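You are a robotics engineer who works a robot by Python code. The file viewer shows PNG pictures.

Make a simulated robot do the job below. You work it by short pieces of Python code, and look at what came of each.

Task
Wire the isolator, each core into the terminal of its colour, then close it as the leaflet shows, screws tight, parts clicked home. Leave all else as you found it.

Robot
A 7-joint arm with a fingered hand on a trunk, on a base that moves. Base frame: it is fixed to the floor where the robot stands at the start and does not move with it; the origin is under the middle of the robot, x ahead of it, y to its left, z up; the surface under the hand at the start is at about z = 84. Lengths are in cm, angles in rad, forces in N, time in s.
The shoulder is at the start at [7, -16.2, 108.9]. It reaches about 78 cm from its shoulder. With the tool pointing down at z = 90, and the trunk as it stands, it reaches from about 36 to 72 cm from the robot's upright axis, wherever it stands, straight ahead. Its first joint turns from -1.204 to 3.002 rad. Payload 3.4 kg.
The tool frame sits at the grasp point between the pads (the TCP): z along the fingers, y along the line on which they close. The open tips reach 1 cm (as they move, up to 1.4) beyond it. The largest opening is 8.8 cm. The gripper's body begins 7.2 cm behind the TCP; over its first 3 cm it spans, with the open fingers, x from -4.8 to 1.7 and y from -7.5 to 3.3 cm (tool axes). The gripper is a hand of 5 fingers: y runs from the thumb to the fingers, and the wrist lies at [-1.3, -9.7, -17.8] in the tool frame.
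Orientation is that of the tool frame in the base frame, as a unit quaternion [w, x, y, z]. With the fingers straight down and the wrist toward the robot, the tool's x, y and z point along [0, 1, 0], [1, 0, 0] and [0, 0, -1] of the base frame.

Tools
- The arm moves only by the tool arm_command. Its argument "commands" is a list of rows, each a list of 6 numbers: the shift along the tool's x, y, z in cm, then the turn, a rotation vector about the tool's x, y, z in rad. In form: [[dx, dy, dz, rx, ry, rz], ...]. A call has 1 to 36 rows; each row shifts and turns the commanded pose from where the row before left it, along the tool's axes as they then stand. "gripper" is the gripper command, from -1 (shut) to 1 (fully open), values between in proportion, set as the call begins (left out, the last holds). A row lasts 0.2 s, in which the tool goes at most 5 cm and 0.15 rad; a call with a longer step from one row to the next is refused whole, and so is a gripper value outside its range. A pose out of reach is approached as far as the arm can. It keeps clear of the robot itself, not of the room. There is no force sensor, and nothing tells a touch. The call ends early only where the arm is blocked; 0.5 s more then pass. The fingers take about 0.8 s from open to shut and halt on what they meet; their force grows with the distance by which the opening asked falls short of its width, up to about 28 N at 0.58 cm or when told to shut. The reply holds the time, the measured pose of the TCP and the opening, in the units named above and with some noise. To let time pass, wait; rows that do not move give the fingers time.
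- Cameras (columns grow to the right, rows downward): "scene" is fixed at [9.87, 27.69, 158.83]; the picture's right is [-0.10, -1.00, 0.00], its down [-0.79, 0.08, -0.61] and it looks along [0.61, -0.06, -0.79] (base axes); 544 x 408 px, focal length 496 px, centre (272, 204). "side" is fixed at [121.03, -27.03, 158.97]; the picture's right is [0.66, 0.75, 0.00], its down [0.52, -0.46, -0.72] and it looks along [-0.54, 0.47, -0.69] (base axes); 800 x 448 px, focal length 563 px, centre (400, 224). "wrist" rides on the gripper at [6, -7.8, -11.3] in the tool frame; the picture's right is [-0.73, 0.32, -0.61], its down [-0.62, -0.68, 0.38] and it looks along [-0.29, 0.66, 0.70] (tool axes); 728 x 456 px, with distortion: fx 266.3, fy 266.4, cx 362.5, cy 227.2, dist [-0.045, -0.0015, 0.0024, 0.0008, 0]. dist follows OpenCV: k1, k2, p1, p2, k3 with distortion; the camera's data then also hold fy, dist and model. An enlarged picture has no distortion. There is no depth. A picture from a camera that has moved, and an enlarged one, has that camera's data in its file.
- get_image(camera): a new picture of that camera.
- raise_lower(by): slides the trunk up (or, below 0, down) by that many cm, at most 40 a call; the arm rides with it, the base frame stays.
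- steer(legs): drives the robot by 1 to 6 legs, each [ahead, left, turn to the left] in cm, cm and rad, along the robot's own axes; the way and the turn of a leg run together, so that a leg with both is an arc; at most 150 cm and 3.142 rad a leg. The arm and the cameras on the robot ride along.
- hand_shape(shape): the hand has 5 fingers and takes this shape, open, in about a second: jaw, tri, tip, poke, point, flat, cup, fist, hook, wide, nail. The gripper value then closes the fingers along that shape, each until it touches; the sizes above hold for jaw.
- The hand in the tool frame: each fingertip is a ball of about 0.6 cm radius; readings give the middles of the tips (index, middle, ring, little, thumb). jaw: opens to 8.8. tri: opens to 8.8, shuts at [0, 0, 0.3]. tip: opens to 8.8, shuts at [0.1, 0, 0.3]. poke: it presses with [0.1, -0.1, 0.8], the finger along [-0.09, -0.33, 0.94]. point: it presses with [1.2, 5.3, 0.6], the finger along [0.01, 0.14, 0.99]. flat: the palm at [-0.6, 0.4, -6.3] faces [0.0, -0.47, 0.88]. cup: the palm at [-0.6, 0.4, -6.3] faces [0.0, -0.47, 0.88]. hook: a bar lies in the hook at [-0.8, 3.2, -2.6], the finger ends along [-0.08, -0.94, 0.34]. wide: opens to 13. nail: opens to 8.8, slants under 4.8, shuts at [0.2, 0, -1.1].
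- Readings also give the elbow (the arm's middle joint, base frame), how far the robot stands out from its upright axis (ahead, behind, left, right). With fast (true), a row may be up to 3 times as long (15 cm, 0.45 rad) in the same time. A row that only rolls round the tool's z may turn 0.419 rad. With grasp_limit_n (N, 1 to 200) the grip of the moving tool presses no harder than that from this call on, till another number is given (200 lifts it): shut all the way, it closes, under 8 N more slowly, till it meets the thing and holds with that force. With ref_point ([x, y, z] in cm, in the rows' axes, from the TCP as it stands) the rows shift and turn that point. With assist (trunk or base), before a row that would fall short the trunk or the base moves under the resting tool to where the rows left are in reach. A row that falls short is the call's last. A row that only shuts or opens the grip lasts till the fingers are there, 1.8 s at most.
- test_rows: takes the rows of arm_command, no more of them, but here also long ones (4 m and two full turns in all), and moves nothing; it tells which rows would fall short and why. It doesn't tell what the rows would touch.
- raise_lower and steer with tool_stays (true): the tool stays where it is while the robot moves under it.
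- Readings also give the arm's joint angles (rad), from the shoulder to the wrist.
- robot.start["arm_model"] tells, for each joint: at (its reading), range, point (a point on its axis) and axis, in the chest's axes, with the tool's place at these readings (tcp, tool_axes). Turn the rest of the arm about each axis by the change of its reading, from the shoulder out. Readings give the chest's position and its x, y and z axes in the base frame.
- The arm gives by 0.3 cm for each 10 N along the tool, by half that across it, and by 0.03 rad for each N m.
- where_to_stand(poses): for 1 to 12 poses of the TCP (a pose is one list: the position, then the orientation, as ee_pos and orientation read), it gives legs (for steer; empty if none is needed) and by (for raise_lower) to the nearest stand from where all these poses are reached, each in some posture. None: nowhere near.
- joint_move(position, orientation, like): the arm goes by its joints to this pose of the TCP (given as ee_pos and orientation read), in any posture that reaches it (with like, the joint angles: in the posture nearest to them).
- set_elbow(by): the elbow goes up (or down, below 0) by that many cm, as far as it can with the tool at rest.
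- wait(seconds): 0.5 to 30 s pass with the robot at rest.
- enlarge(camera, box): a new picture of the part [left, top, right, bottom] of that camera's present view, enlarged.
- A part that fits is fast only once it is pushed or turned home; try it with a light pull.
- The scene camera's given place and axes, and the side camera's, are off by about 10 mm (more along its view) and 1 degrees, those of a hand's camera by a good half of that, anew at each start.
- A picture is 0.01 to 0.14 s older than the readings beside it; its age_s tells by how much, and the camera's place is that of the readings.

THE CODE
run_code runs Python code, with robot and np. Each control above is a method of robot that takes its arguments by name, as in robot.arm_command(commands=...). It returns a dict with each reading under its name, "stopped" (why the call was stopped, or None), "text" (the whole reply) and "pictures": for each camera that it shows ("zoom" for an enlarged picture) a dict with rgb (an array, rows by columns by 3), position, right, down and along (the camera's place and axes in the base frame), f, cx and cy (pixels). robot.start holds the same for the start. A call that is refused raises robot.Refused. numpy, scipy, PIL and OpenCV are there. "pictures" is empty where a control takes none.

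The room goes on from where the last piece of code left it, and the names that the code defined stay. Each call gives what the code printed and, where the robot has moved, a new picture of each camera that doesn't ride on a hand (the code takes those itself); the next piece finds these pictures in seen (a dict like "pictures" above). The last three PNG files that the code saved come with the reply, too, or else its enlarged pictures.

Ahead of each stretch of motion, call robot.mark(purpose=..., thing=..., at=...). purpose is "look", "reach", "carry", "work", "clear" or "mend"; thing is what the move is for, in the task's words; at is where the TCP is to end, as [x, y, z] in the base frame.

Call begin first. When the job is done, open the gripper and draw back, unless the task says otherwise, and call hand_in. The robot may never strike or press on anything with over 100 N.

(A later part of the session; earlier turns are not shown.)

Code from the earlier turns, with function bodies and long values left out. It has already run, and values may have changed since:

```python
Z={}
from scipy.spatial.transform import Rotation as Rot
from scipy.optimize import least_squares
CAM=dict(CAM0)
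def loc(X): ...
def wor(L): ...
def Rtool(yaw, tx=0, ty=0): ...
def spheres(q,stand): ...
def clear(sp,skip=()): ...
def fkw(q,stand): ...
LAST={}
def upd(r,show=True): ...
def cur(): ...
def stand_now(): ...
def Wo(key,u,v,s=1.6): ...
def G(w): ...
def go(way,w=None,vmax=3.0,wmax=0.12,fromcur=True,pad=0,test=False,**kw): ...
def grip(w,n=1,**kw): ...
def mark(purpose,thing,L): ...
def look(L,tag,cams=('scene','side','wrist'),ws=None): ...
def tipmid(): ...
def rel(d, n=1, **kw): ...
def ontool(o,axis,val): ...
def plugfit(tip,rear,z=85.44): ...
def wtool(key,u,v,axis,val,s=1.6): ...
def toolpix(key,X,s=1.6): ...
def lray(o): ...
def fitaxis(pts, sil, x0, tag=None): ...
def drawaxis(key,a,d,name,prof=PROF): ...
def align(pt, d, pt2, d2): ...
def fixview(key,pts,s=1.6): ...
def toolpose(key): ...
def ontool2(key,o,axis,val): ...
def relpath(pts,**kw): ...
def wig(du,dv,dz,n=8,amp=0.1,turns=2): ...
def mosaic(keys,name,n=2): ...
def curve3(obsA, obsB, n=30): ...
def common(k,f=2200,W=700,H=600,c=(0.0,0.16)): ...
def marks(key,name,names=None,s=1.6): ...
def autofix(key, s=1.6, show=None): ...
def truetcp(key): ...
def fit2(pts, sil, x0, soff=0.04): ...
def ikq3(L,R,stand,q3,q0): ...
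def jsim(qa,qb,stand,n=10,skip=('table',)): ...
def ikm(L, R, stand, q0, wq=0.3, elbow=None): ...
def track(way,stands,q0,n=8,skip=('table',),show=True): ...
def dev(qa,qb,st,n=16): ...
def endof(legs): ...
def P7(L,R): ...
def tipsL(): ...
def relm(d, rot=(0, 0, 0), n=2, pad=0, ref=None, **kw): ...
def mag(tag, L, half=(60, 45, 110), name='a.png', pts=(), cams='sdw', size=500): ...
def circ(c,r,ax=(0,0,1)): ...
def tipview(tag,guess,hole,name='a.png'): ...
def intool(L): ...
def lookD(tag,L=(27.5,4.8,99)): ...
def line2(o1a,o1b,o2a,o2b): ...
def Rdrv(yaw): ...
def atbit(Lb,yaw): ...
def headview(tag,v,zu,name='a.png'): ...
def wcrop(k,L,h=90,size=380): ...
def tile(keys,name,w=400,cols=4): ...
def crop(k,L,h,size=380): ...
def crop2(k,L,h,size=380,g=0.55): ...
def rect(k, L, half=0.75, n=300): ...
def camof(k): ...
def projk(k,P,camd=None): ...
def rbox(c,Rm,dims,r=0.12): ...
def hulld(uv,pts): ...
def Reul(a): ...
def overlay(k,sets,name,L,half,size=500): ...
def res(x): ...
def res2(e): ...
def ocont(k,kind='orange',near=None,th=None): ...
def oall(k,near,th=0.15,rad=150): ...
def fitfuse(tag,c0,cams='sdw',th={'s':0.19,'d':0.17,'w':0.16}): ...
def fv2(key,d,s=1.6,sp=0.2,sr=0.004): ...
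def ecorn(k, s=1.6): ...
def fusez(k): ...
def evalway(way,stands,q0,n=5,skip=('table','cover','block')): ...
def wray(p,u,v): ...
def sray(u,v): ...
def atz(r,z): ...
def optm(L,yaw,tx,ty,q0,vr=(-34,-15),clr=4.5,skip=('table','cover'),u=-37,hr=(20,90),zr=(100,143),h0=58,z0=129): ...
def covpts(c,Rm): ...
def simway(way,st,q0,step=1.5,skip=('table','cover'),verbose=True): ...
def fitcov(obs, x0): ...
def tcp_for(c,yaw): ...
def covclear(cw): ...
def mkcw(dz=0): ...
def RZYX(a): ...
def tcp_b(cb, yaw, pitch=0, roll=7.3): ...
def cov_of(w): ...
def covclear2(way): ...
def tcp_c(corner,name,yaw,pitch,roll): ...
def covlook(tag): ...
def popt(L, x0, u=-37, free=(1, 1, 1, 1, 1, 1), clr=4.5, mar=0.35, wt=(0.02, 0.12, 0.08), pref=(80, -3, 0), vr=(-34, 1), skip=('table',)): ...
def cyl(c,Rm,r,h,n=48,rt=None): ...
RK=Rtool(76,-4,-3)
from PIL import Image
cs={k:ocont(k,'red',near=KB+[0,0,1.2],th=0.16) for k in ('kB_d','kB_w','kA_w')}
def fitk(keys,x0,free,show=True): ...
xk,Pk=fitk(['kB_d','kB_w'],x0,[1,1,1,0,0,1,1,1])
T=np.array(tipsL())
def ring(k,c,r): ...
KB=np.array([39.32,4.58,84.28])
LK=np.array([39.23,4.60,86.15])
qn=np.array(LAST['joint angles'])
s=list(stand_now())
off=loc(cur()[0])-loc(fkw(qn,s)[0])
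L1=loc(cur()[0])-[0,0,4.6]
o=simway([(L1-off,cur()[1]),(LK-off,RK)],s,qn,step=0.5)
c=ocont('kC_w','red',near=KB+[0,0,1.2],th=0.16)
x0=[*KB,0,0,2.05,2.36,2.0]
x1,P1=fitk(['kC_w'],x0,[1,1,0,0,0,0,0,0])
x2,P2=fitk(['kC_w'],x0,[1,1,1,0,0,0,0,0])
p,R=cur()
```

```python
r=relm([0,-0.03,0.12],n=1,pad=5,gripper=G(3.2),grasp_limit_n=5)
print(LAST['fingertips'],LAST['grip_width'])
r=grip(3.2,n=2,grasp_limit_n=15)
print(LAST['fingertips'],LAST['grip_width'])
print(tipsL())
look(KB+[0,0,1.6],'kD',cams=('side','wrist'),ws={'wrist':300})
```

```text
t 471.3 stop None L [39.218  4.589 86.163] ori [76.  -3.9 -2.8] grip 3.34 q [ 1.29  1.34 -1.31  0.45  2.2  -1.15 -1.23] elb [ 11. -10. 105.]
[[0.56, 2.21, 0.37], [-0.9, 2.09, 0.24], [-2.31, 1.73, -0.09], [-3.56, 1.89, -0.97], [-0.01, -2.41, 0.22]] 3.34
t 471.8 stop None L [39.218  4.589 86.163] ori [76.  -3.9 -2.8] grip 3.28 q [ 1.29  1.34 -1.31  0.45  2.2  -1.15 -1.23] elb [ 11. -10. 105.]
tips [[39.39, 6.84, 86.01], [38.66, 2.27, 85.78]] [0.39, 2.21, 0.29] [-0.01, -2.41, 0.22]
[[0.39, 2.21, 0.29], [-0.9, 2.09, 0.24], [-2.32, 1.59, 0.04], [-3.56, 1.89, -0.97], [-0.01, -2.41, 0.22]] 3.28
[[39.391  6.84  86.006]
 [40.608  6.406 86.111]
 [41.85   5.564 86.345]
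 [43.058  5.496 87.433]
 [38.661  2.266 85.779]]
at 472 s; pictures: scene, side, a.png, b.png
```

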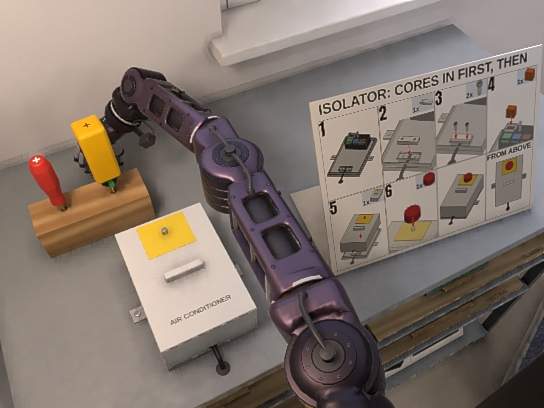

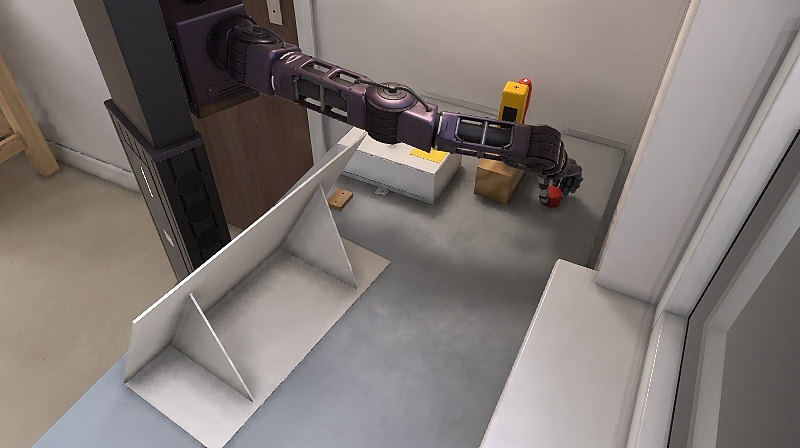

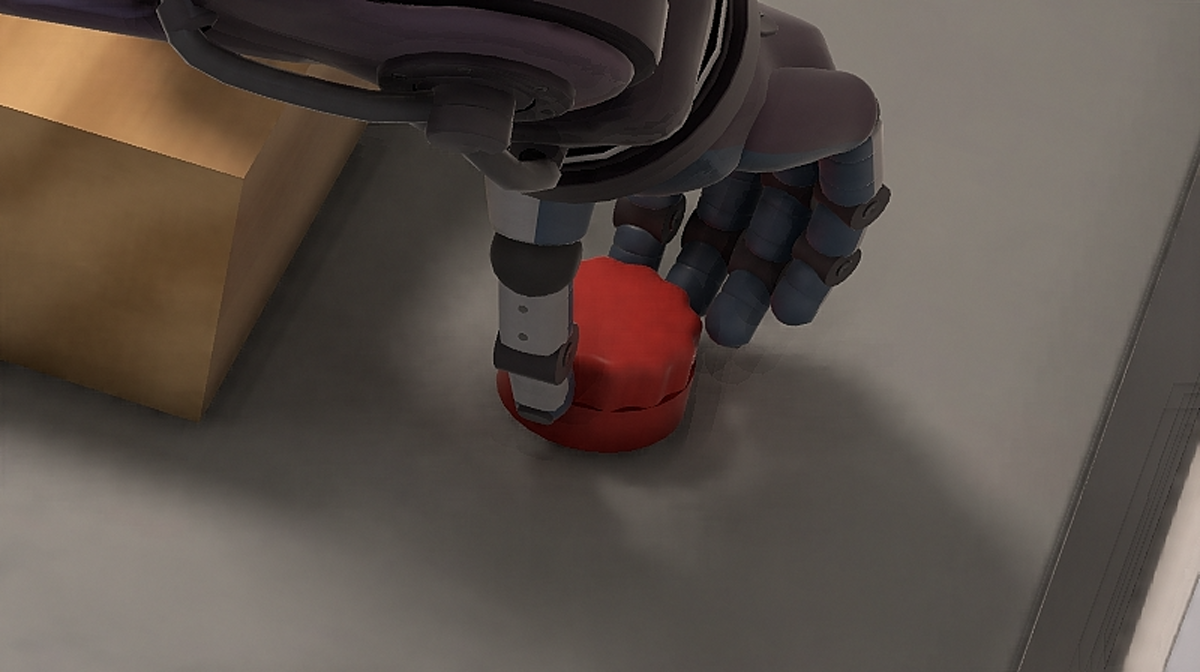

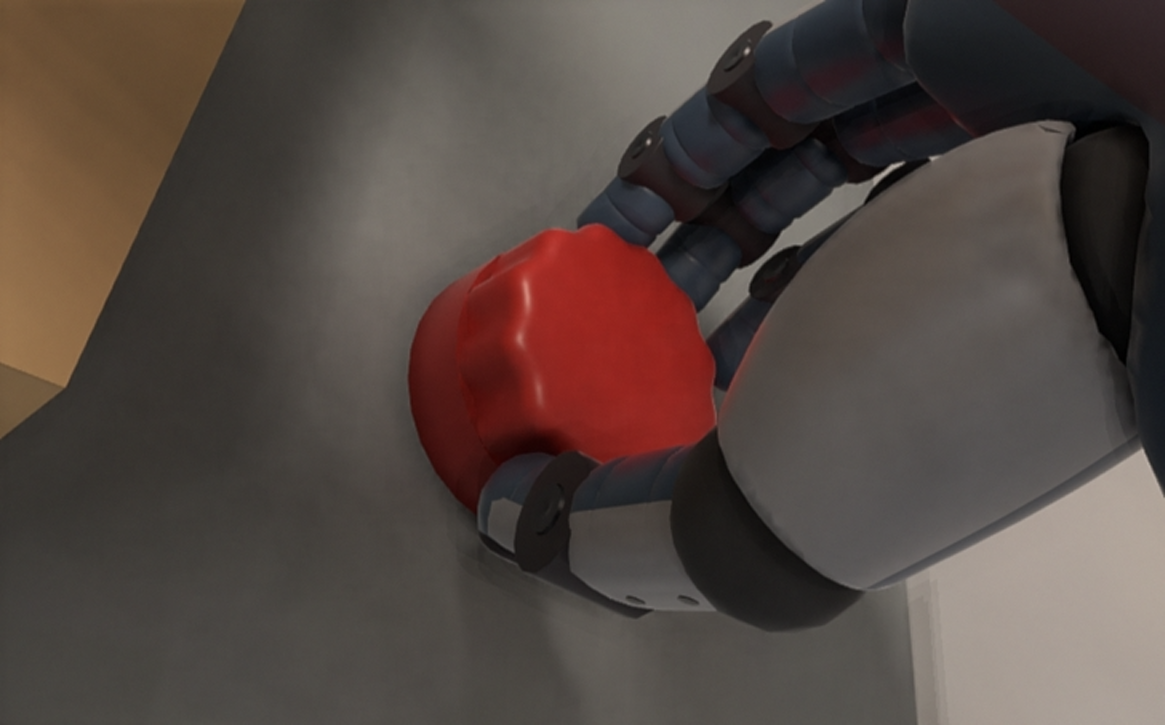

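```python
r=grip(2.7,n=3,grasp_limit_n=28)
print(LAST['fingertips'],LAST['grip_width'])
look(KB+[0,0,1.6],'kE',cams=('side','wrist'),ws={'wrist':300})
qn=np.array(LAST['joint angles']);s0=list(stand_now());L0=loc(cur()[0])
for dz,yaw in ((20,84),(23,84),(23,90),(26,90)):
    s=s0.copy();s[3]+=dz;R1=Rtool(yaw,-4,-3);La=L0+[0,0,dz];print(dz,yaw)
    way=[(La,RK),(np.array([36,-2.5,La[2]-0.5]),RK),(np.array([29,-5.5,La[2]-2.5]),Rtool(78,-4,-3)),(np.array([20,-3.5,101.]),R1),(np.array([15.4,0,96.5]),R1),(np.array([15.4,0,93.5]),R1)]
    o=simway(way,s,qn);print('   min clear',o[:-2,8].min().round(1))
```

```text
t 473.2 stop None L [39.199  4.597 86.203] ori [76.  -3.9 -2.8] grip 2.97 q [ 1.29  1.34 -1.31  0.45  2.2  -1.15 -1.23] elb [ 11. -10. 105.]
tips [[39.33, 6.86, 85.89], [38.61, 2.25, 85.77]] [0.44, 2.2, 0.44] [0.02, -2.44, 0.27]
[[0.44, 2.2, 0.44], [-0.93, 2.1, 0.41], [-2.31, 1.48, 0.02], [-3.64, 1.65, -0.98], [0.02, -2.44, 0.27]] 2.97
20 84
   [ 36.   -2.5 105.7] [ 1.12  1.66 -1.43  0.9   2.46 -0.97 -1.23] e 0.00 c 5.3 [  9. -20. 128.]
   [ 29.   -5.5 103.7] [ 1.13  1.92 -1.62  1.36  2.56 -0.73 -1.27] e 0.00 c 4.3 [  5. -27. 131.]
   [ 20.   -3.5 101. ] [ 1.1   2.05 -1.7   1.78  2.51 -0.49 -1.27] e 0.00 c 4.6 [  3. -29. 132.]
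   [15.4  0.  96.5] [ 1.    1.96 -1.77  1.94  2.46 -0.19 -1.21] e 0.00 c 6.2 [  4. -27. 132.]
   [15.4  0.  93.5] [ 1.15  1.9  -1.96  1.89  2.5  -0.16 -1.3 ] e 0.00 c 3.3 [  5. -27. 129.]
   min clear 3.4
23 84
   [ 36.   -2.5 108.7] [ 1.12  1.66 -1.43  0.9   2.46 -0.97 -1.23] e 0.00 c 6.8 [  9. -20. 131.]
   [ 29.   -5.5 106.7] [ 1.13  1.92 -1.62  1.36  2.56 -0.73 -1.27] e 0.00 c 5.1 [  5. -27. 134.]
   [ 20.   -3.5 101. ] [ 1.16  2.   -1.83  1.74  2.56 -0.44 -1.36] e 0.00 c 4.6 [  3. -29. 134.]
   [15.4  0.  96.5] [ 1.13  1.9  -1.95  1.89  2.55 -0.16 -1.34] e 0.00 c 6.2 [  5. -27. 132.]
   [15.4  0.  93.5] [ 1.37  1.86 -2.2   1.82  2.6  -0.14 -1.45] e 0.00 c 3.3 [  6. -26. 130.]
   min clear 3.7
23 90
   [ 36.   -2.5 108.7] [ 1.12  1.66 -1.43  0.9   2.46 -0.97 -1.23] e 0.00 c 6.8 [  9. -20. 131.]
   [ 29.   -5.5 106.7] [ 1.13  1.92 -1.62  1.36  2.56 -0.73 -1.27] e 0.00 c 5.1 [  5. -27. 134.]
   [ 20.   -3.5 101. ] [ 1.2   1.98 -1.84  1.68  2.58 -0.55 -1.46] e 0.00 c 4.4 [  4. -28. 133.]
   [15.4  0.  96.5] [ 1.2   1.89 -1.98  1.84  2.58 -0.27 -1.46] e 0.00 c 6.3 [  5. -27. 132.]
   [15.4  0.  93.5] [ 1.39  1.85 -2.21  1.77  2.67 -0.25 -1.59] e 0.00 c 3.3 [  6. -26. 130.]
   min clear 3.7
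26 90
   [ 36.   -2.5 111.7] [ 1.12  1.66 -1.43  0.9   2.46 -0.97 -1.23] e 0.00 c 9.0 [  9. -20. 134.]
   [ 29.   -5.5 109.7] [ 1.13  1.92 -1.62  1.36  2.56 -0.73 -1.27] e 0.00 c 7.1 [  5. -27. 137.]
   [ 20.   -3.5 101. ] [ 1.29  1.93 -1.99  1.63  2.66 -0.51 -1.57] e 0.00 c 4.4 [  5. -28. 134.]
   [15.4  0.  96.5] [ 1.37  1.84 -2.2   1.77  2.71 -0.25 -1.63] e 0.00 c 6.3 [  6. -26. 133.]
   [15.4  0.  93.5] [ 1.65  1.81 -2.51  1.69  2.81 -0.24 -1.77] e 0.00 c 3.3 [  6. -25. 130.]
   min clear 3.8
at 473 s; pictures: scene, side, a.png, b.png
```

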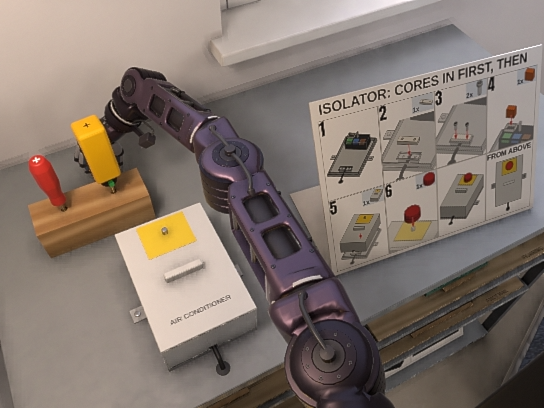

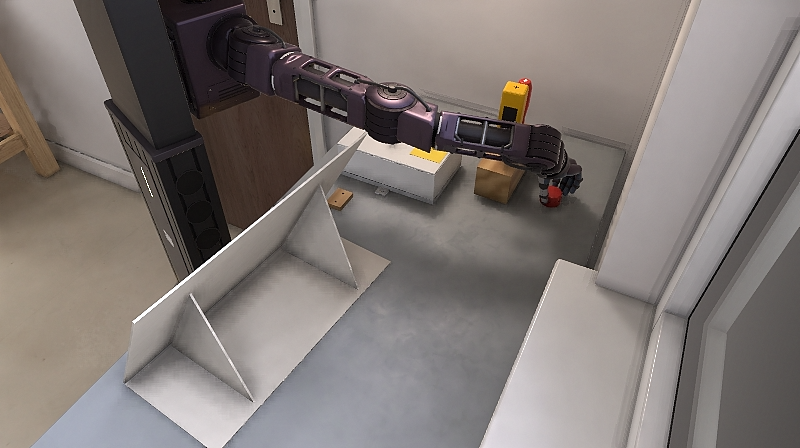

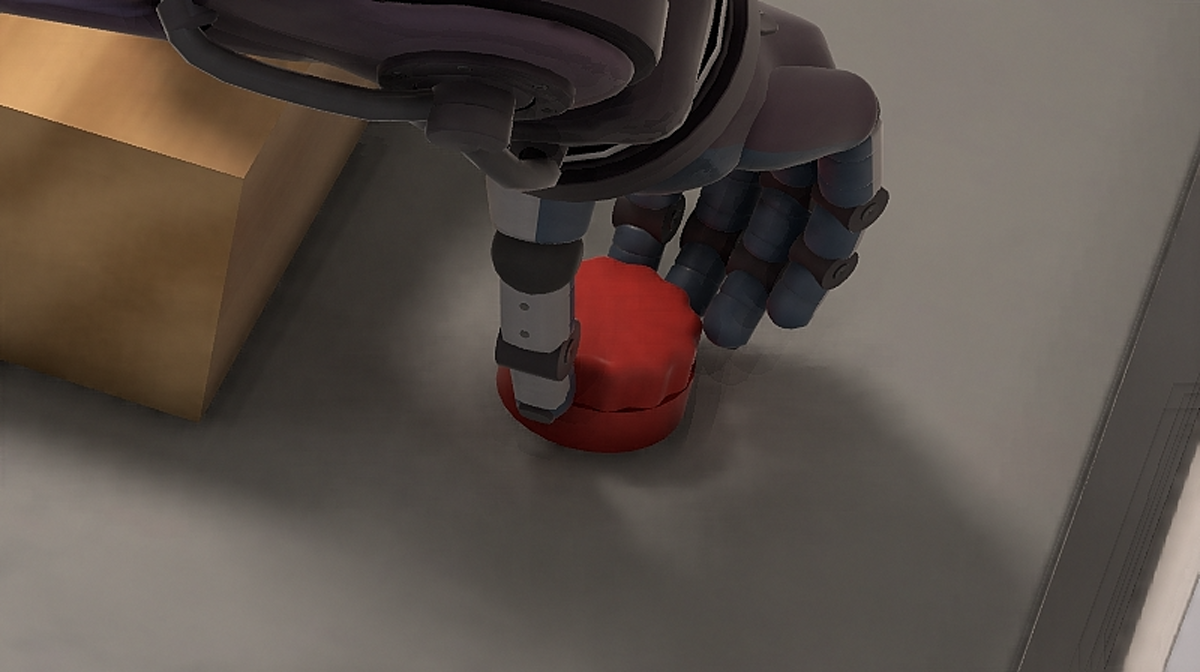

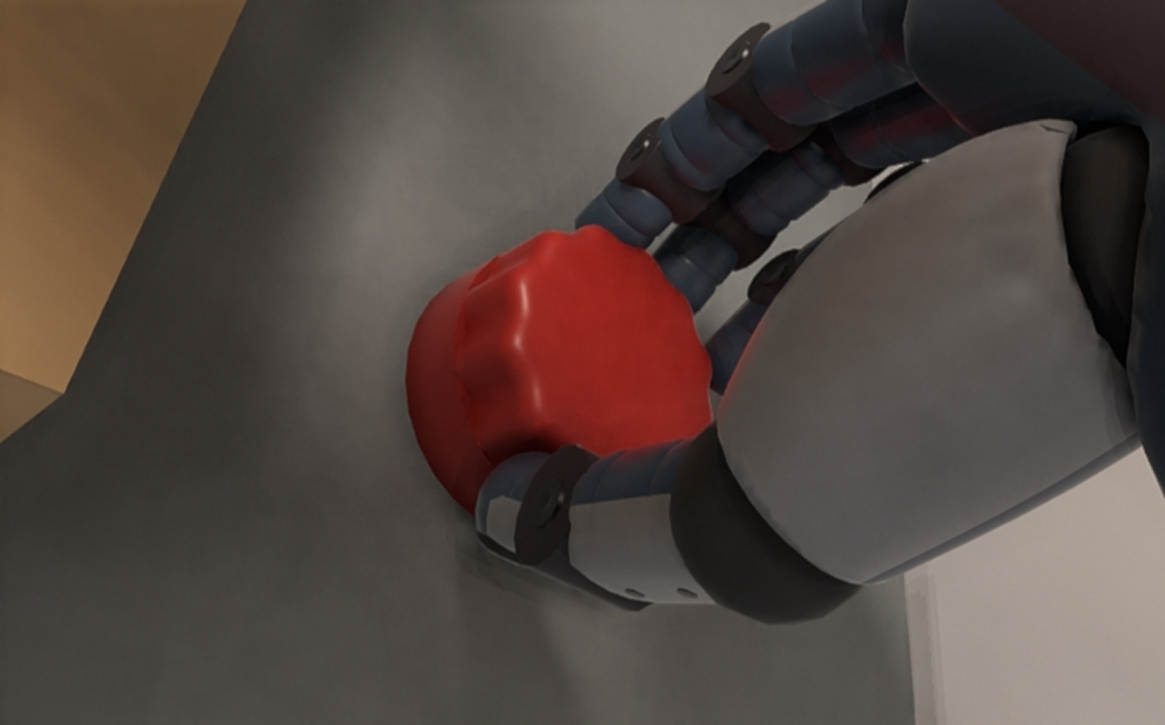

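```python
STD=np.array([15.49,-0.07,93.26])
s=s0.copy();s[3]+=23;La=L0+[0,0,23];R1=Rtool(80,-4,-3)
way=[(np.array([37.2,0.0,La[2]]),RK),(np.array([33.5,-3.4,La[2]-0.3]),RK),(np.array([28.5,-4.8,La[2]-0.8]),Rtool(77,-4,-3)),(np.array([23,-4.2,La[2]-1.5]),Rtool(78,-4,-3)),(np.array([18.3,-2.2,La[2]-2.3]),R1),(np.array([15.4,0,La[2]-3.2]),R1)]
o=simway([(La,RK)]+way,s,qn);print('min clear',o[:,8].min().round(1))
s2=s.copy();s2[3]-=9
o2=simway([(np.array([15.4,0,97.]),R1),(np.array([15.4,0,96.9]),R1),(np.array([15.4,0,93.4]),R1)],s2,o[-1,:7]);print(o2[:,8].round(1))
mark('carry','red knob',[15.4,0,94.1])
r=upd(robot.raise_lower(by=23.0));print(LAST['fingertips'],LAST['grip_width'])
Lc=loc(cur()[0])
look(Lc-[0,0,0.5],'kF',cams=('scene','side','wrist'),ws={'wrist':300})
go(way,vmax=2.5,test=True)
```

```text
[ 37.2   0.  109.2] [ 1.16  1.57 -1.37  0.79  2.36 -1.02 -1.19] e 0.00 c 7.7 [ 10. -18. 130.]
   [ 33.5  -3.4 108.9] [ 1.13  1.78 -1.48  1.11  2.46 -0.87 -1.18] e 0.00 c 5.9 [  7. -23. 132.]
   [ 28.5  -4.8 108.4] [ 1.12  1.95 -1.55  1.43  2.47 -0.73 -1.16] e 0.00 c 5.6 [  4. -27. 134.]
   [ 23.   -4.2 107.7] [ 1.08  2.07 -1.58  1.72  2.43 -0.56 -1.08] e 0.00 c 5.3 [  2. -29. 136.]
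   [ 18.3  -2.2 106.9] [ 0.99  2.11 -1.56  1.93  2.36 -0.4  -1.  ] e 0.00 c 6.0 [  2. -29. 138.]
   [ 15.4   0.  106. ] [ 0.82  2.1  -1.5   2.06  2.3  -0.23 -0.88] e 0.00 c 7.0 [  2. -28. 139.]
min clear 5.2
   [15.4  0.  96.9] [ 0.82  2.1  -1.5   2.06  2.3  -0.23 -0.88] e 0.00 c 6.2 [  2. -28. 130.]
   [15.4  0.  93.4] [ 0.87  2.02 -1.62  2.02  2.29 -0.16 -0.94] e 0.00 c 3.2 [  4. -27. 128.]
[6.2 5.5 4.4 3.2]
t 478.6 stop None L [39.31   4.552 96.653] ori [76.  -3.9 -2.8] grip 2.9 q [ 1.55  1.35 -1.7   0.47  2.35 -1.13 -1.23] elb [ 11. -11. 116.]
[[0.44, 2.2, 0.44], [-0.93, 2.1, 0.36], [-2.31, 1.48, 0.02], [-3.64, 1.65, -0.98], [-0.06, -2.27, 0.28]] 2.9
21 would fall short: row 8, 9, 10, 11, 12, 13, 14, 15, 16, 17, 18, 19, 20, 21 (row 8: joint 6 at its end (1 is at the shoulder); short by 1.1 cm and 0.0 rad; another posture of the arm reaches the last pose; with assist the robot looks for a place from which the rows are in reach)
fingertips at the last pose, as now bent (base frame): [[55.5, 40.8, 105.6], [56.9, 41.0, 105.6], [58.4, 40.7, 106.1], [59.6, 41.0, 107.2], [57.0, 36.5, 105.4]]
at 479 s; pictures: scene, side, a.png, b.png, c.png
```

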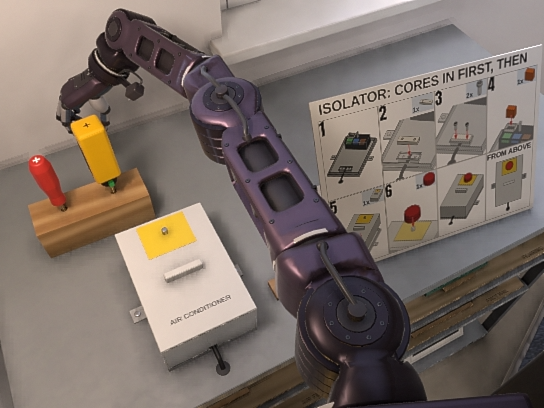

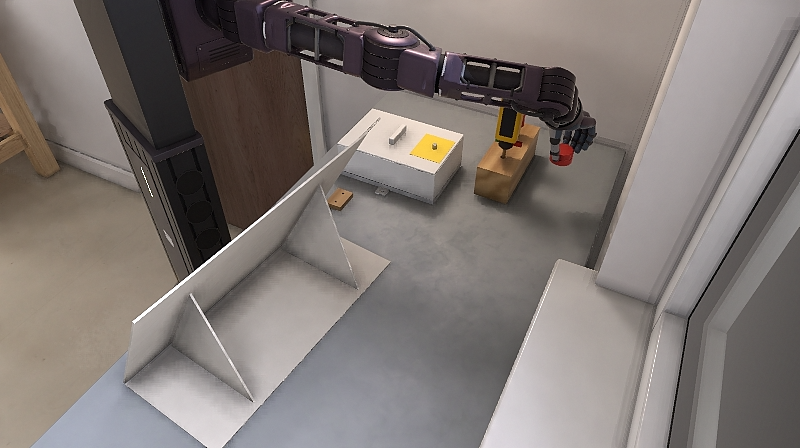

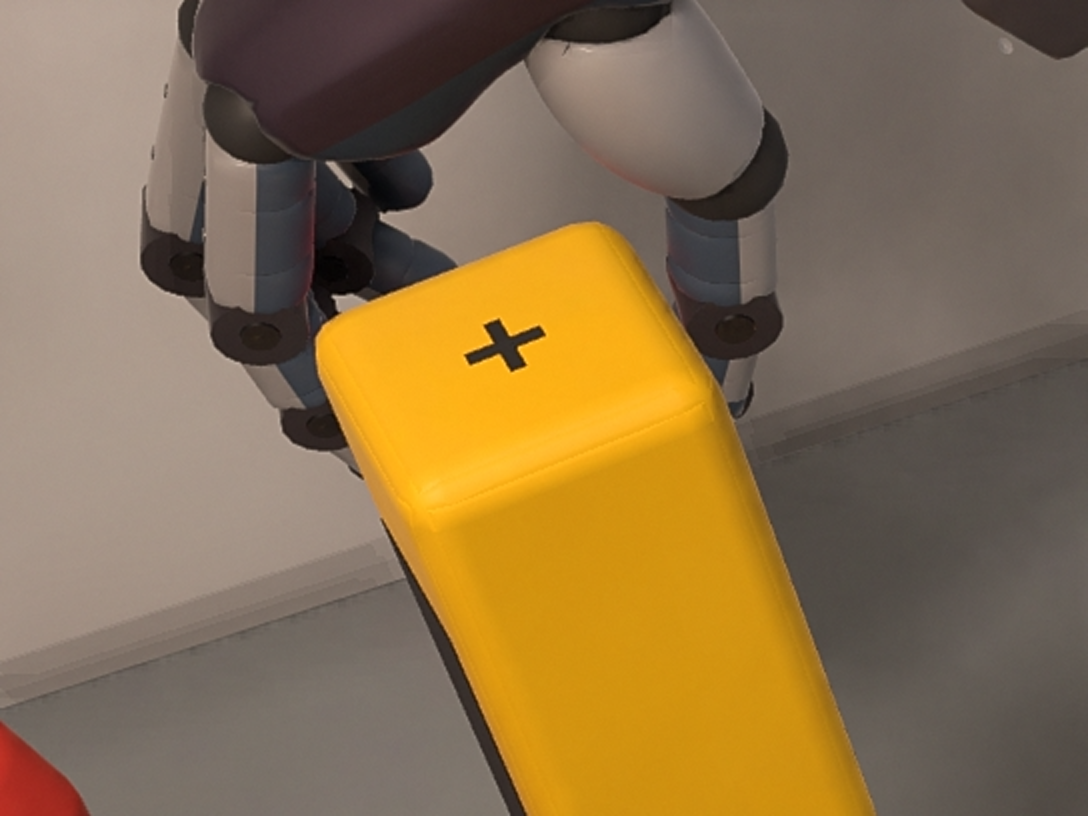

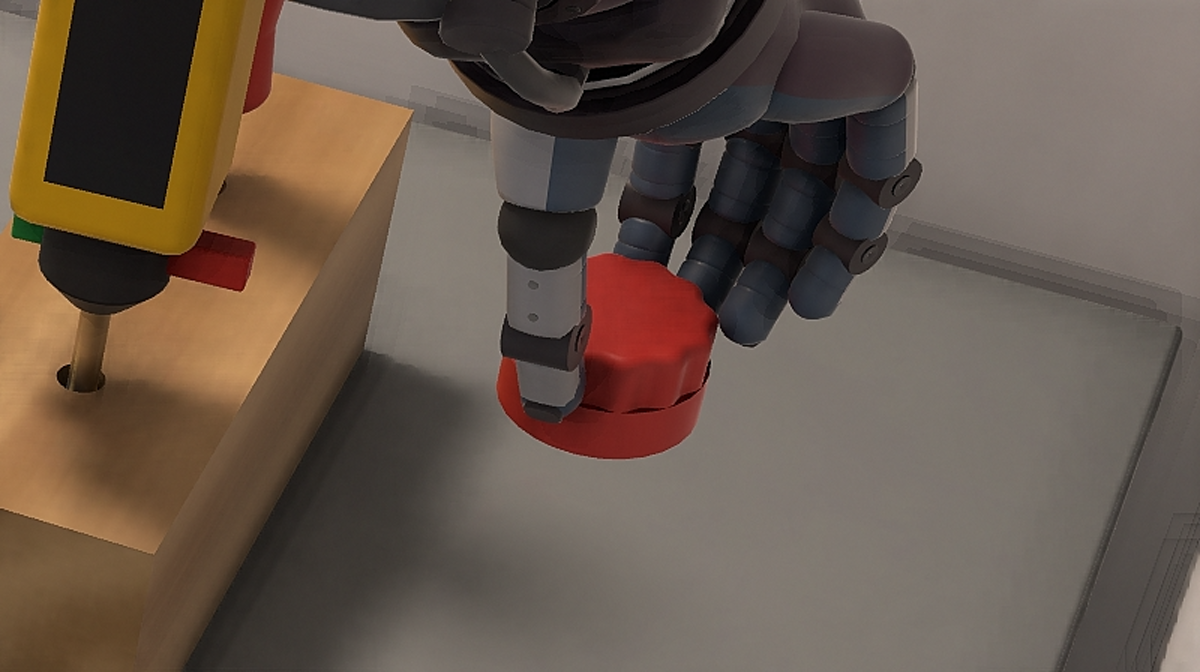

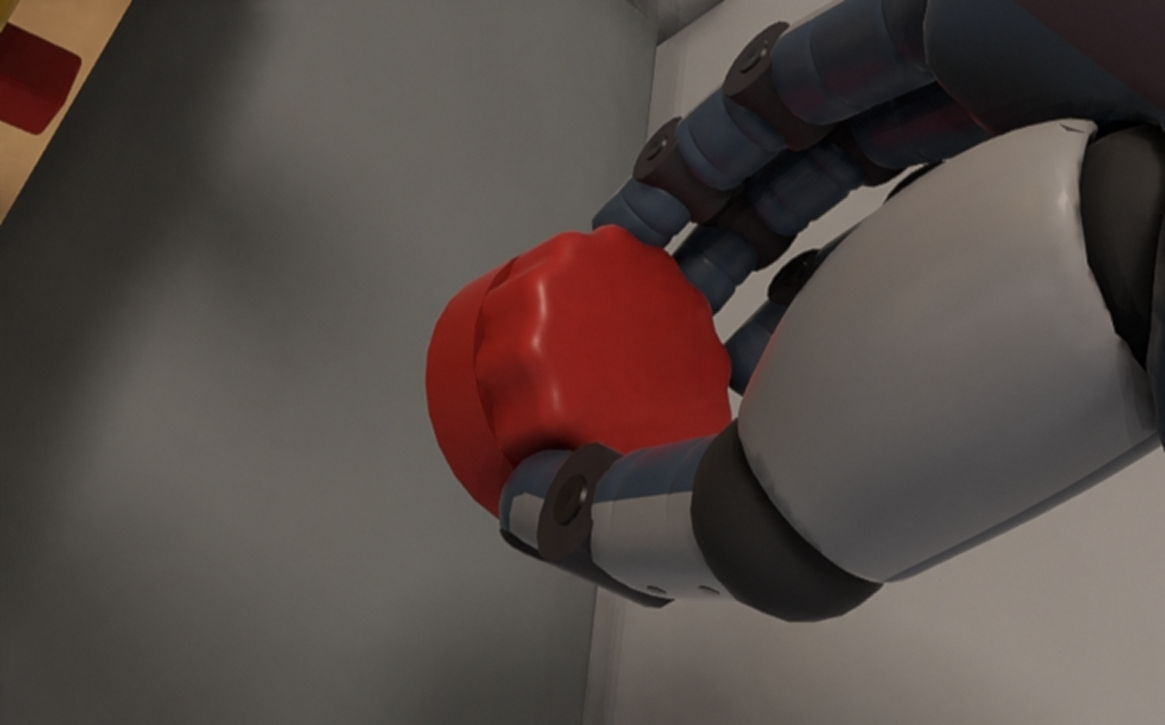

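```python
print(r['text'])
qn=np.array(LAST['joint angles']);s=list(stand_now())
print({k:round(float(v.min()),1) for k,v in clear(spheres(qn,s),()).items()})
```

```text
time: 478.6
ee_pos: [76.91, 51.95, 96.54]
orientation: [0.022, -0.071, 0.997, 0.036]
grip_width: 2.9
shape: jaw
fingertips: [[0.44, 2.2, 0.44], [-0.93, 2.1, 0.36], [-2.31, 1.48, 0.02], [-3.64, 1.65, -0.98], [-0.06, -2.27, 0.28]]
joint angles: [1.546, 1.349, -1.703, 0.466, 2.354, -1.134, -1.229]
elbow: [56.47, 27.2, 115.45]
out of reach, approached as far as the arm can: row 1
trunk travel left (down, up): [-64.6, 29.4]
robot x, y, heading: [10.5, 11.05, 1.56]
stands out: [46.7, 26.1, 26.1, 73.0]
chest position: [10.88, 11.0, 116.05]
chest axes: [[0.0097, 1.0, -0.0002], [-0.9999, 0.0097, 0.0029], [0.0029, 0.0002, 1.0]]
{'leaf': 9.7, 'leafrib': 21.6, 'wood': 9.8, 'yellow': 4.0, 'red': 9.2, 'wallL': 20.6, 'wallB': 5.8, 'sill': 21.5, 'table': 14.6, 'box': 17.9, 'bar': 17.8, 'slider': 7.4}
at 479 s; pictures: none, as the robot has not moved
```

```python
Lc=loc(cur()[0]);L1=np.array([38.3,2.0,97.6])
o=simway([(Lc,RK),(L1,RK)],s,qn);print(o[:,8].min().round(1))
r=go([(L1,RK)],vmax=1.5)
r=upd(robot.raise_lower(by=12.5));print([l for l in r['text'].split('\n') if 'reach' in l or 'chest pos' in l or 'tips' in l])
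Lc=loc(cur()[0]);z=Lc[2]
way=[(np.array([36.3,-1.2,z]),RK),(np.array([33.0,-3.6,z-0.4]),RK),(np.array([28.5,-4.8,z-1.2]),Rtool(77,-4,-3)),(np.array([23,-4.2,z-2.3]),Rtool(78,-4,-3)),(np.array([18.3,-2.2,z-3.4]),R1),(np.array([15.4,0,z-4.4]),R1)]
qn=np.array(LAST['joint angles']);s=list(stand_now())
o=simway([(Lc,RK)]+way,s,qn);print('min clear',o[:,8].min().round(1))
go(way,vmax=2.5,test=True)
```

```text
[38.3  2.  97.6] [ 1.6   1.48 -1.7   0.66  2.27 -1.11 -1.16] e 0.00 c 5.4 [ 10. -15. 116.]
5.2
t 479.5 stop None L [38.194  1.951 97.543] ori [76.  -3.9 -2.8] grip 2.94 q [ 1.61  1.5  -1.69  0.69  2.25 -1.11 -1.14] elb [ 10. -15. 116.]
t 481.7 stop None L [ 38.297   1.779 110.043] ori [76.  -3.9 -2.8] grip 2.93 q [ 1.63  1.5  -1.71  0.69  2.25 -1.11 -1.15] elb [ 10. -15. 128.]
['fingertips: [[0.55, 2.22, 0.31], [-0.85, 2.13, 0.34], [-2.31, 1.48, 0.02], [-3.64, 1.65, -0.98], [-0.07, -2.3, 0.3]]', 'chest position: [10.98, 10.99, 128.44]']
   [ 36.3  -1.2 110. ] [ 1.64  1.65 -1.69  0.9   2.19 -1.08 -1.09] e 0.00 c 7.7 [  9. -20. 128.]
   [ 33.   -3.6 109.6] [ 1.62  1.82 -1.67  1.17  2.13 -1.02 -1.  ] e 0.00 c 6.4 [  7. -25. 128.]
   [ 28.5  -4.8 108.8] [ 1.59  1.98 -1.67  1.44  2.08 -0.95 -0.91] e 0.00 c 6.0 [  4. -29. 128.]
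   [ 23.   -4.2 107.7] [ 1.54  2.11 -1.69  1.73  2.01 -0.83 -0.78] e 0.00 c 5.3 [  1. -31. 129.]
   [ 18.3  -2.2 106.6] [ 1.49  2.15 -1.72  1.94  1.9  -0.71 -0.65] e 0.00 c 5.8 [ -0. -32. 129.]
   [ 15.4   0.  105.6] [ 1.43  2.14 -1.73  2.07  1.76 -0.6  -0.46] e 0.00 c 6.8 [  0. -32. 130.]
min clear 5.2
14 every row is in reach
fingertips at the last pose, as now bent (base frame): [[55.5, 40.9, 105.3], [56.9, 41.1, 105.4], [58.4, 40.8, 105.7], [59.5, 41.2, 106.8], [57.0, 36.7, 105.0]]
at 482 s; pictures: scene, side
```

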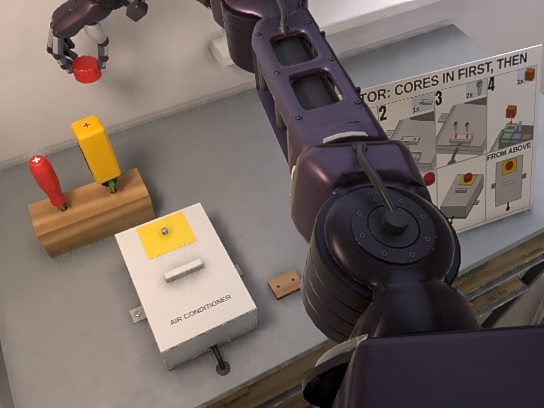

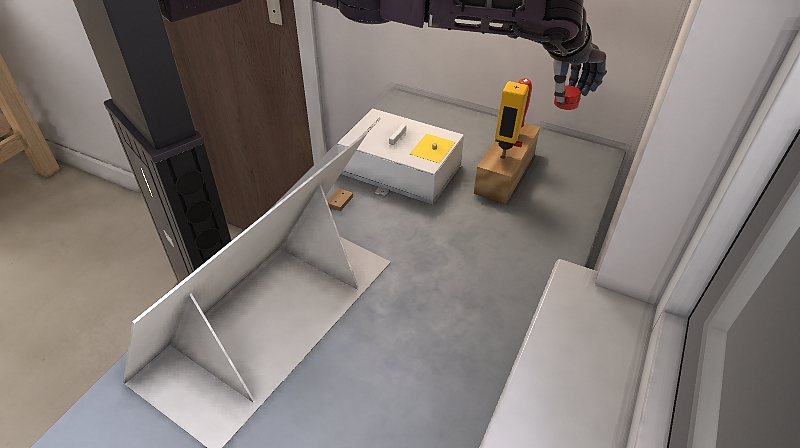

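```python
Lc=loc(cur()[0])
look(Lc-[0,0,0.6],'kG',cams=('scene','side','wrist'),ws={'wrist':300})
```

```text
at 482 s; pictures: a.png, b.png, c.png
```

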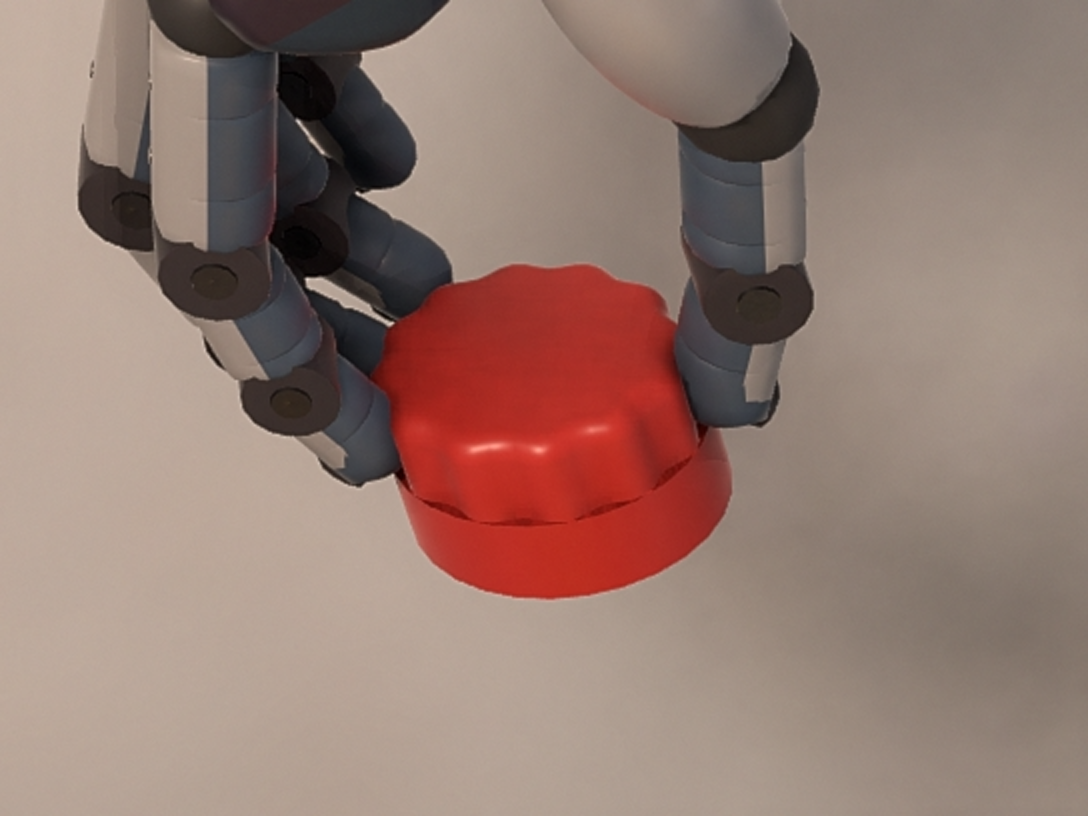

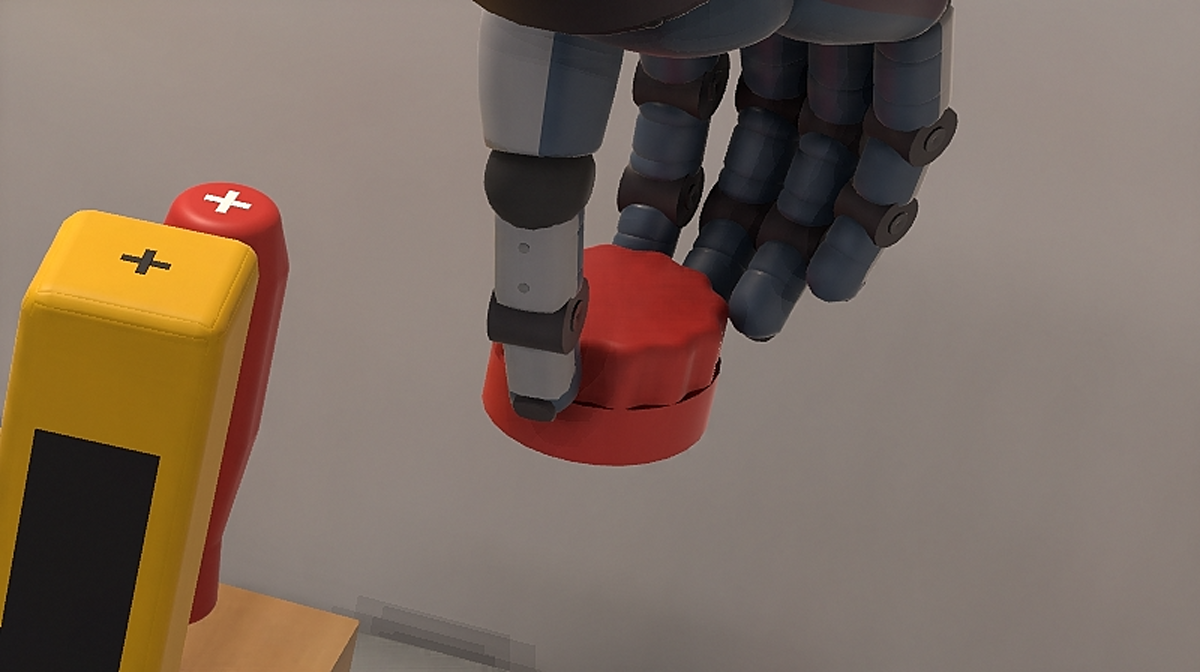

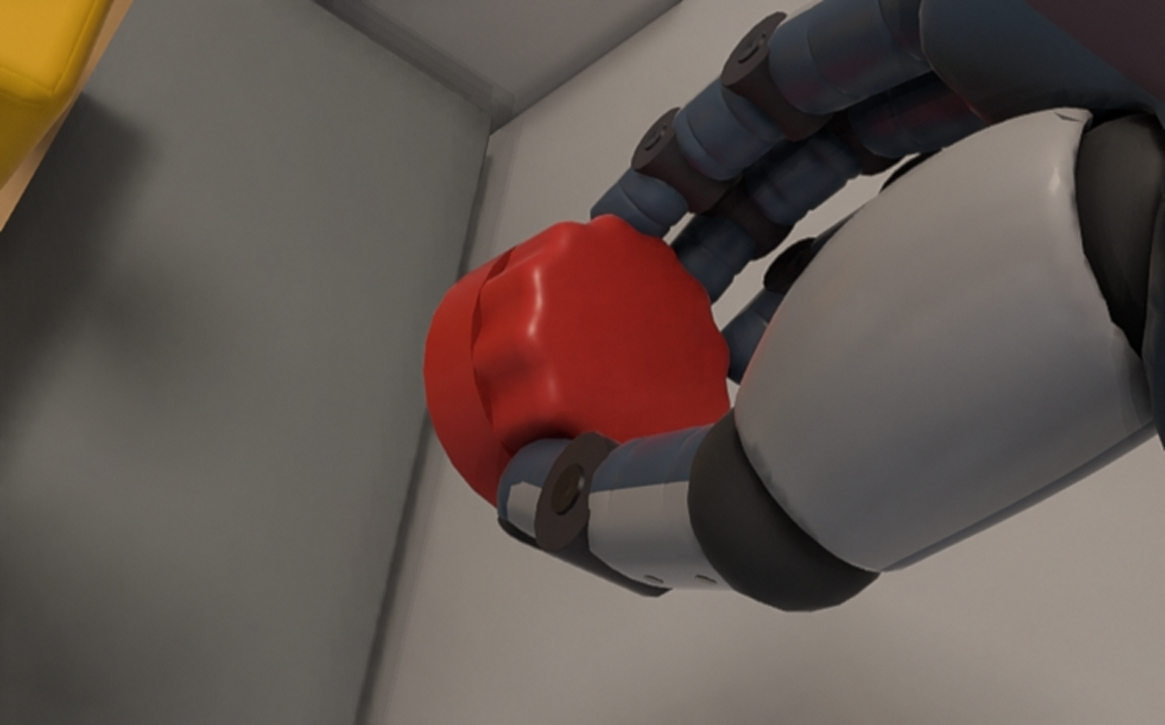

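```python
def bright_only(k,c,th=75):
    # keep outline points whose outside is not a (dark) finger
    im=np.asarray(Z[k]['rgb']).astype(float);ce=c.mean(0);d=c-ce;d/=np.linalg.norm(d,axis=1)[:,None];o=np.round(c+d*4).astype(int)
    o[:,0]=o[:,0].clip(0,im.shape[1]-1);o[:,1]=o[:,1].clip(0,im.shape[0]-1);px=im[o[:,1],o[:,0]]
    return c[(px.mean(1)>th)&(px[:,0]>px[:,2]-2)]
def cut(k,near,ex,s):
    c=ocont(k,'red',near=near,th=0.19);m=np.ones(len(c),bool)
    for l,t,r_,b in ex: m&=~((c[:,0]*s>l)&(c[:,0]*s<r_)&(c[:,1]*s>t)&(c[:,1]*s<b))
    cs[k]=c[m];return c[m]
Wo('kG_w',0,0);nr=Lc-[0,0,0.6]
cut('kG_s',nr,[(660,300,760,440),(360,370,410,480)],2);cut('kG_d',nr,[(492,200,600,428),(700,300,740,345)],1.5);cut('kG_w',nr,[(490,395,800,520)],1.6)
x0=[*(Lc-[0,0,1.9]),0,0,2.05,2.36,2.0]
for ks in (['kG_s'],['kG_d'],['kG_w'],['kG_s','kG_d']): fitk(ks,x0,[1,1,len(ks)>1,1,1,0,0,0])
xg,Pg=fitk(['kG_s','kG_d','kG_w'],x0,[1,1,1,1,1,0,0,0])
xg2,Pg2=fitk(['kG_s','kG_d','kG_w'],x0,[1,1,1,1,1,1,1,1])
p,R=cur();print('base in tool',(R.T@(wor(xg[:3])-p)).round(2))
ims=[overlay(k,[(Pg,(0,255,0),True)],None,nr,130,size=560) for k in ('kG_s','kG_d','kG_w')]
Image.fromarray(np.hstack(ims)).save('a.png')
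```

```text
['kG_s'] [ 38.13   1.89 108.14   1.49  -0.1    2.05   2.36   2.  ] rms 0.014
['kG_d'] [ 38.37   1.58 108.14   0.24  -1.23   2.05   2.36   2.  ] rms 0.014
['kG_w'] [ 38.36   1.79 108.14   0.53   0.19   2.05   2.36   2.  ] rms 0.016
['kG_s', 'kG_d'] [ 38.33   1.86 108.     0.9   -0.56   2.05   2.36   2.  ] rms 0.014
['kG_s', 'kG_d', 'kG_w'] [ 38.37   1.87 108.01   1.09  -1.     2.05   2.36   2.  ] rms 0.026
['kG_s', 'kG_d', 'kG_w'] [ 38.37   1.87 107.97   0.7   -0.87   2.01   2.43   1.96] rms 0.024
base in tool [ 0.05 -0.04  2.04]
at 482 s; pictures: a.png
```

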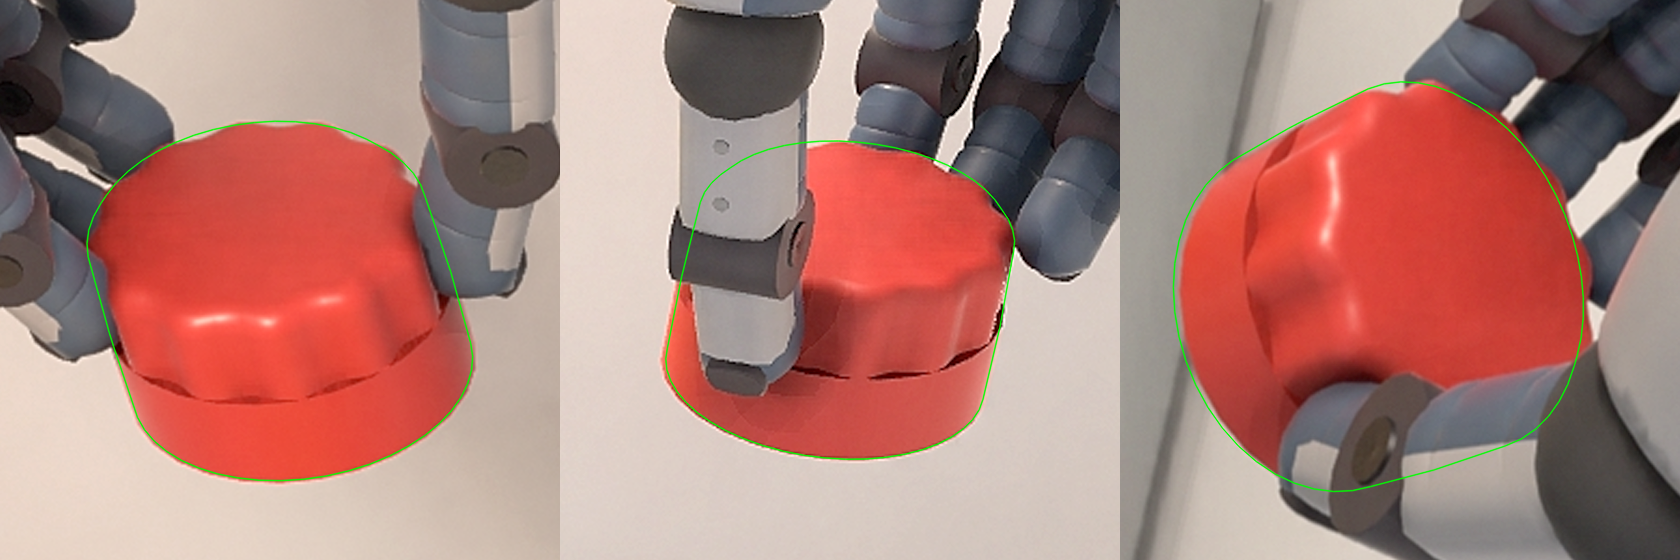

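```python
z=Lc[2];R1=Rtool(80,-4.3,-2.8)
way=[(np.array([36.3,-1.2,z]),RK),(np.array([33.0,-3.6,z-0.4]),RK),(np.array([28.5,-4.8,z-1.3]),Rtool(77,-4,-3)),(np.array([23.5,-4.3,z-3.0]),Rtool(78,-4,-3)),(np.array([19.2,-2.7,z-5.6]),R1),(np.array([16.4,-1.0,z-8.8]),R1),(np.array([15.45,-0.2,z-11.8]),R1,1.6),(np.array([15.42,-0.16,96.3]),R1,0.8)]
o=simway([(Lc,RK)]+[w[:2] for w in way],s,qn);print('min clear',o[:,8].min().round(1))
go(way,vmax=2.5,test=True)
assert o[:,7].max()<0.1 and o[:,8].min()>3.5
r=go(way,vmax=2.5);print([l for l in r['text'].split('\n') if 'reach' in l or 'tips' in l])
look(STD+[0,0,1.3],'kH',cams=('scene','side','wrist'),ws={'wrist':300})
```

```text
[ 36.3  -1.2 110. ] [ 1.64  1.65 -1.69  0.9   2.19 -1.08 -1.09] e 0.00 c 7.7 [  9. -20. 128.]
   [ 33.   -3.6 109.6] [ 1.62  1.82 -1.67  1.17  2.13 -1.02 -1.  ] e 0.00 c 6.4 [  7. -25. 128.]
   [ 28.5  -4.8 108.7] [ 1.59  1.98 -1.68  1.44  2.09 -0.94 -0.91] e 0.00 c 5.9 [  4. -29. 128.]
   [ 23.5  -4.3 107. ] [ 1.56  2.09 -1.72  1.7   2.02 -0.82 -0.81] e 0.00 c 4.9 [  1. -31. 128.]
   [ 19.2  -2.7 104.4] [ 1.53  2.13 -1.81  1.88  1.95 -0.67 -0.74] e 0.00 c 4.7 [  0. -32. 129.]
   [ 16.4  -1.  101.2] [ 1.48  2.1  -1.91  1.98  1.82 -0.49 -0.62] e 0.00 c 5.6 [  1. -31. 129.]
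   [15.4 -0.2 98.2] [ 1.46  2.04 -2.02  1.98  1.75 -0.36 -0.56] e 0.00 c 6.2 [  2. -30. 129.]
   [15.4 -0.2 96.3] [ 1.48  2.01 -2.1   1.95  1.77 -0.3  -0.6 ] e 0.00 c 6.1 [  3. -30. 128.]
min clear 4.4
21 every row is in reach
fingertips at the last pose, as now bent (base frame): [[55.6, 40.8, 96.0], [57.0, 41.0, 96.1], [58.5, 40.7, 96.4], [59.7, 41.0, 97.5], [57.2, 36.5, 95.7]]
t 487.0 stop None L [15.37  -0.06  96.243] ori [79.8 -4.3 -2.9] grip 2.93 q [ 1.43  2.   -2.06  1.96  1.76 -0.28 -0.57] elb [  3. -29. 129.]
['fingertips: [[0.54, 2.11, 0.27], [-0.85, 2.13, 0.34], [-2.31, 1.48, 0.02], [-3.64, 1.65, -0.98], [-0.07, -2.3, 0.3]]']
at 487 s; pictures: scene, side, a.png, b.png, c.png
```

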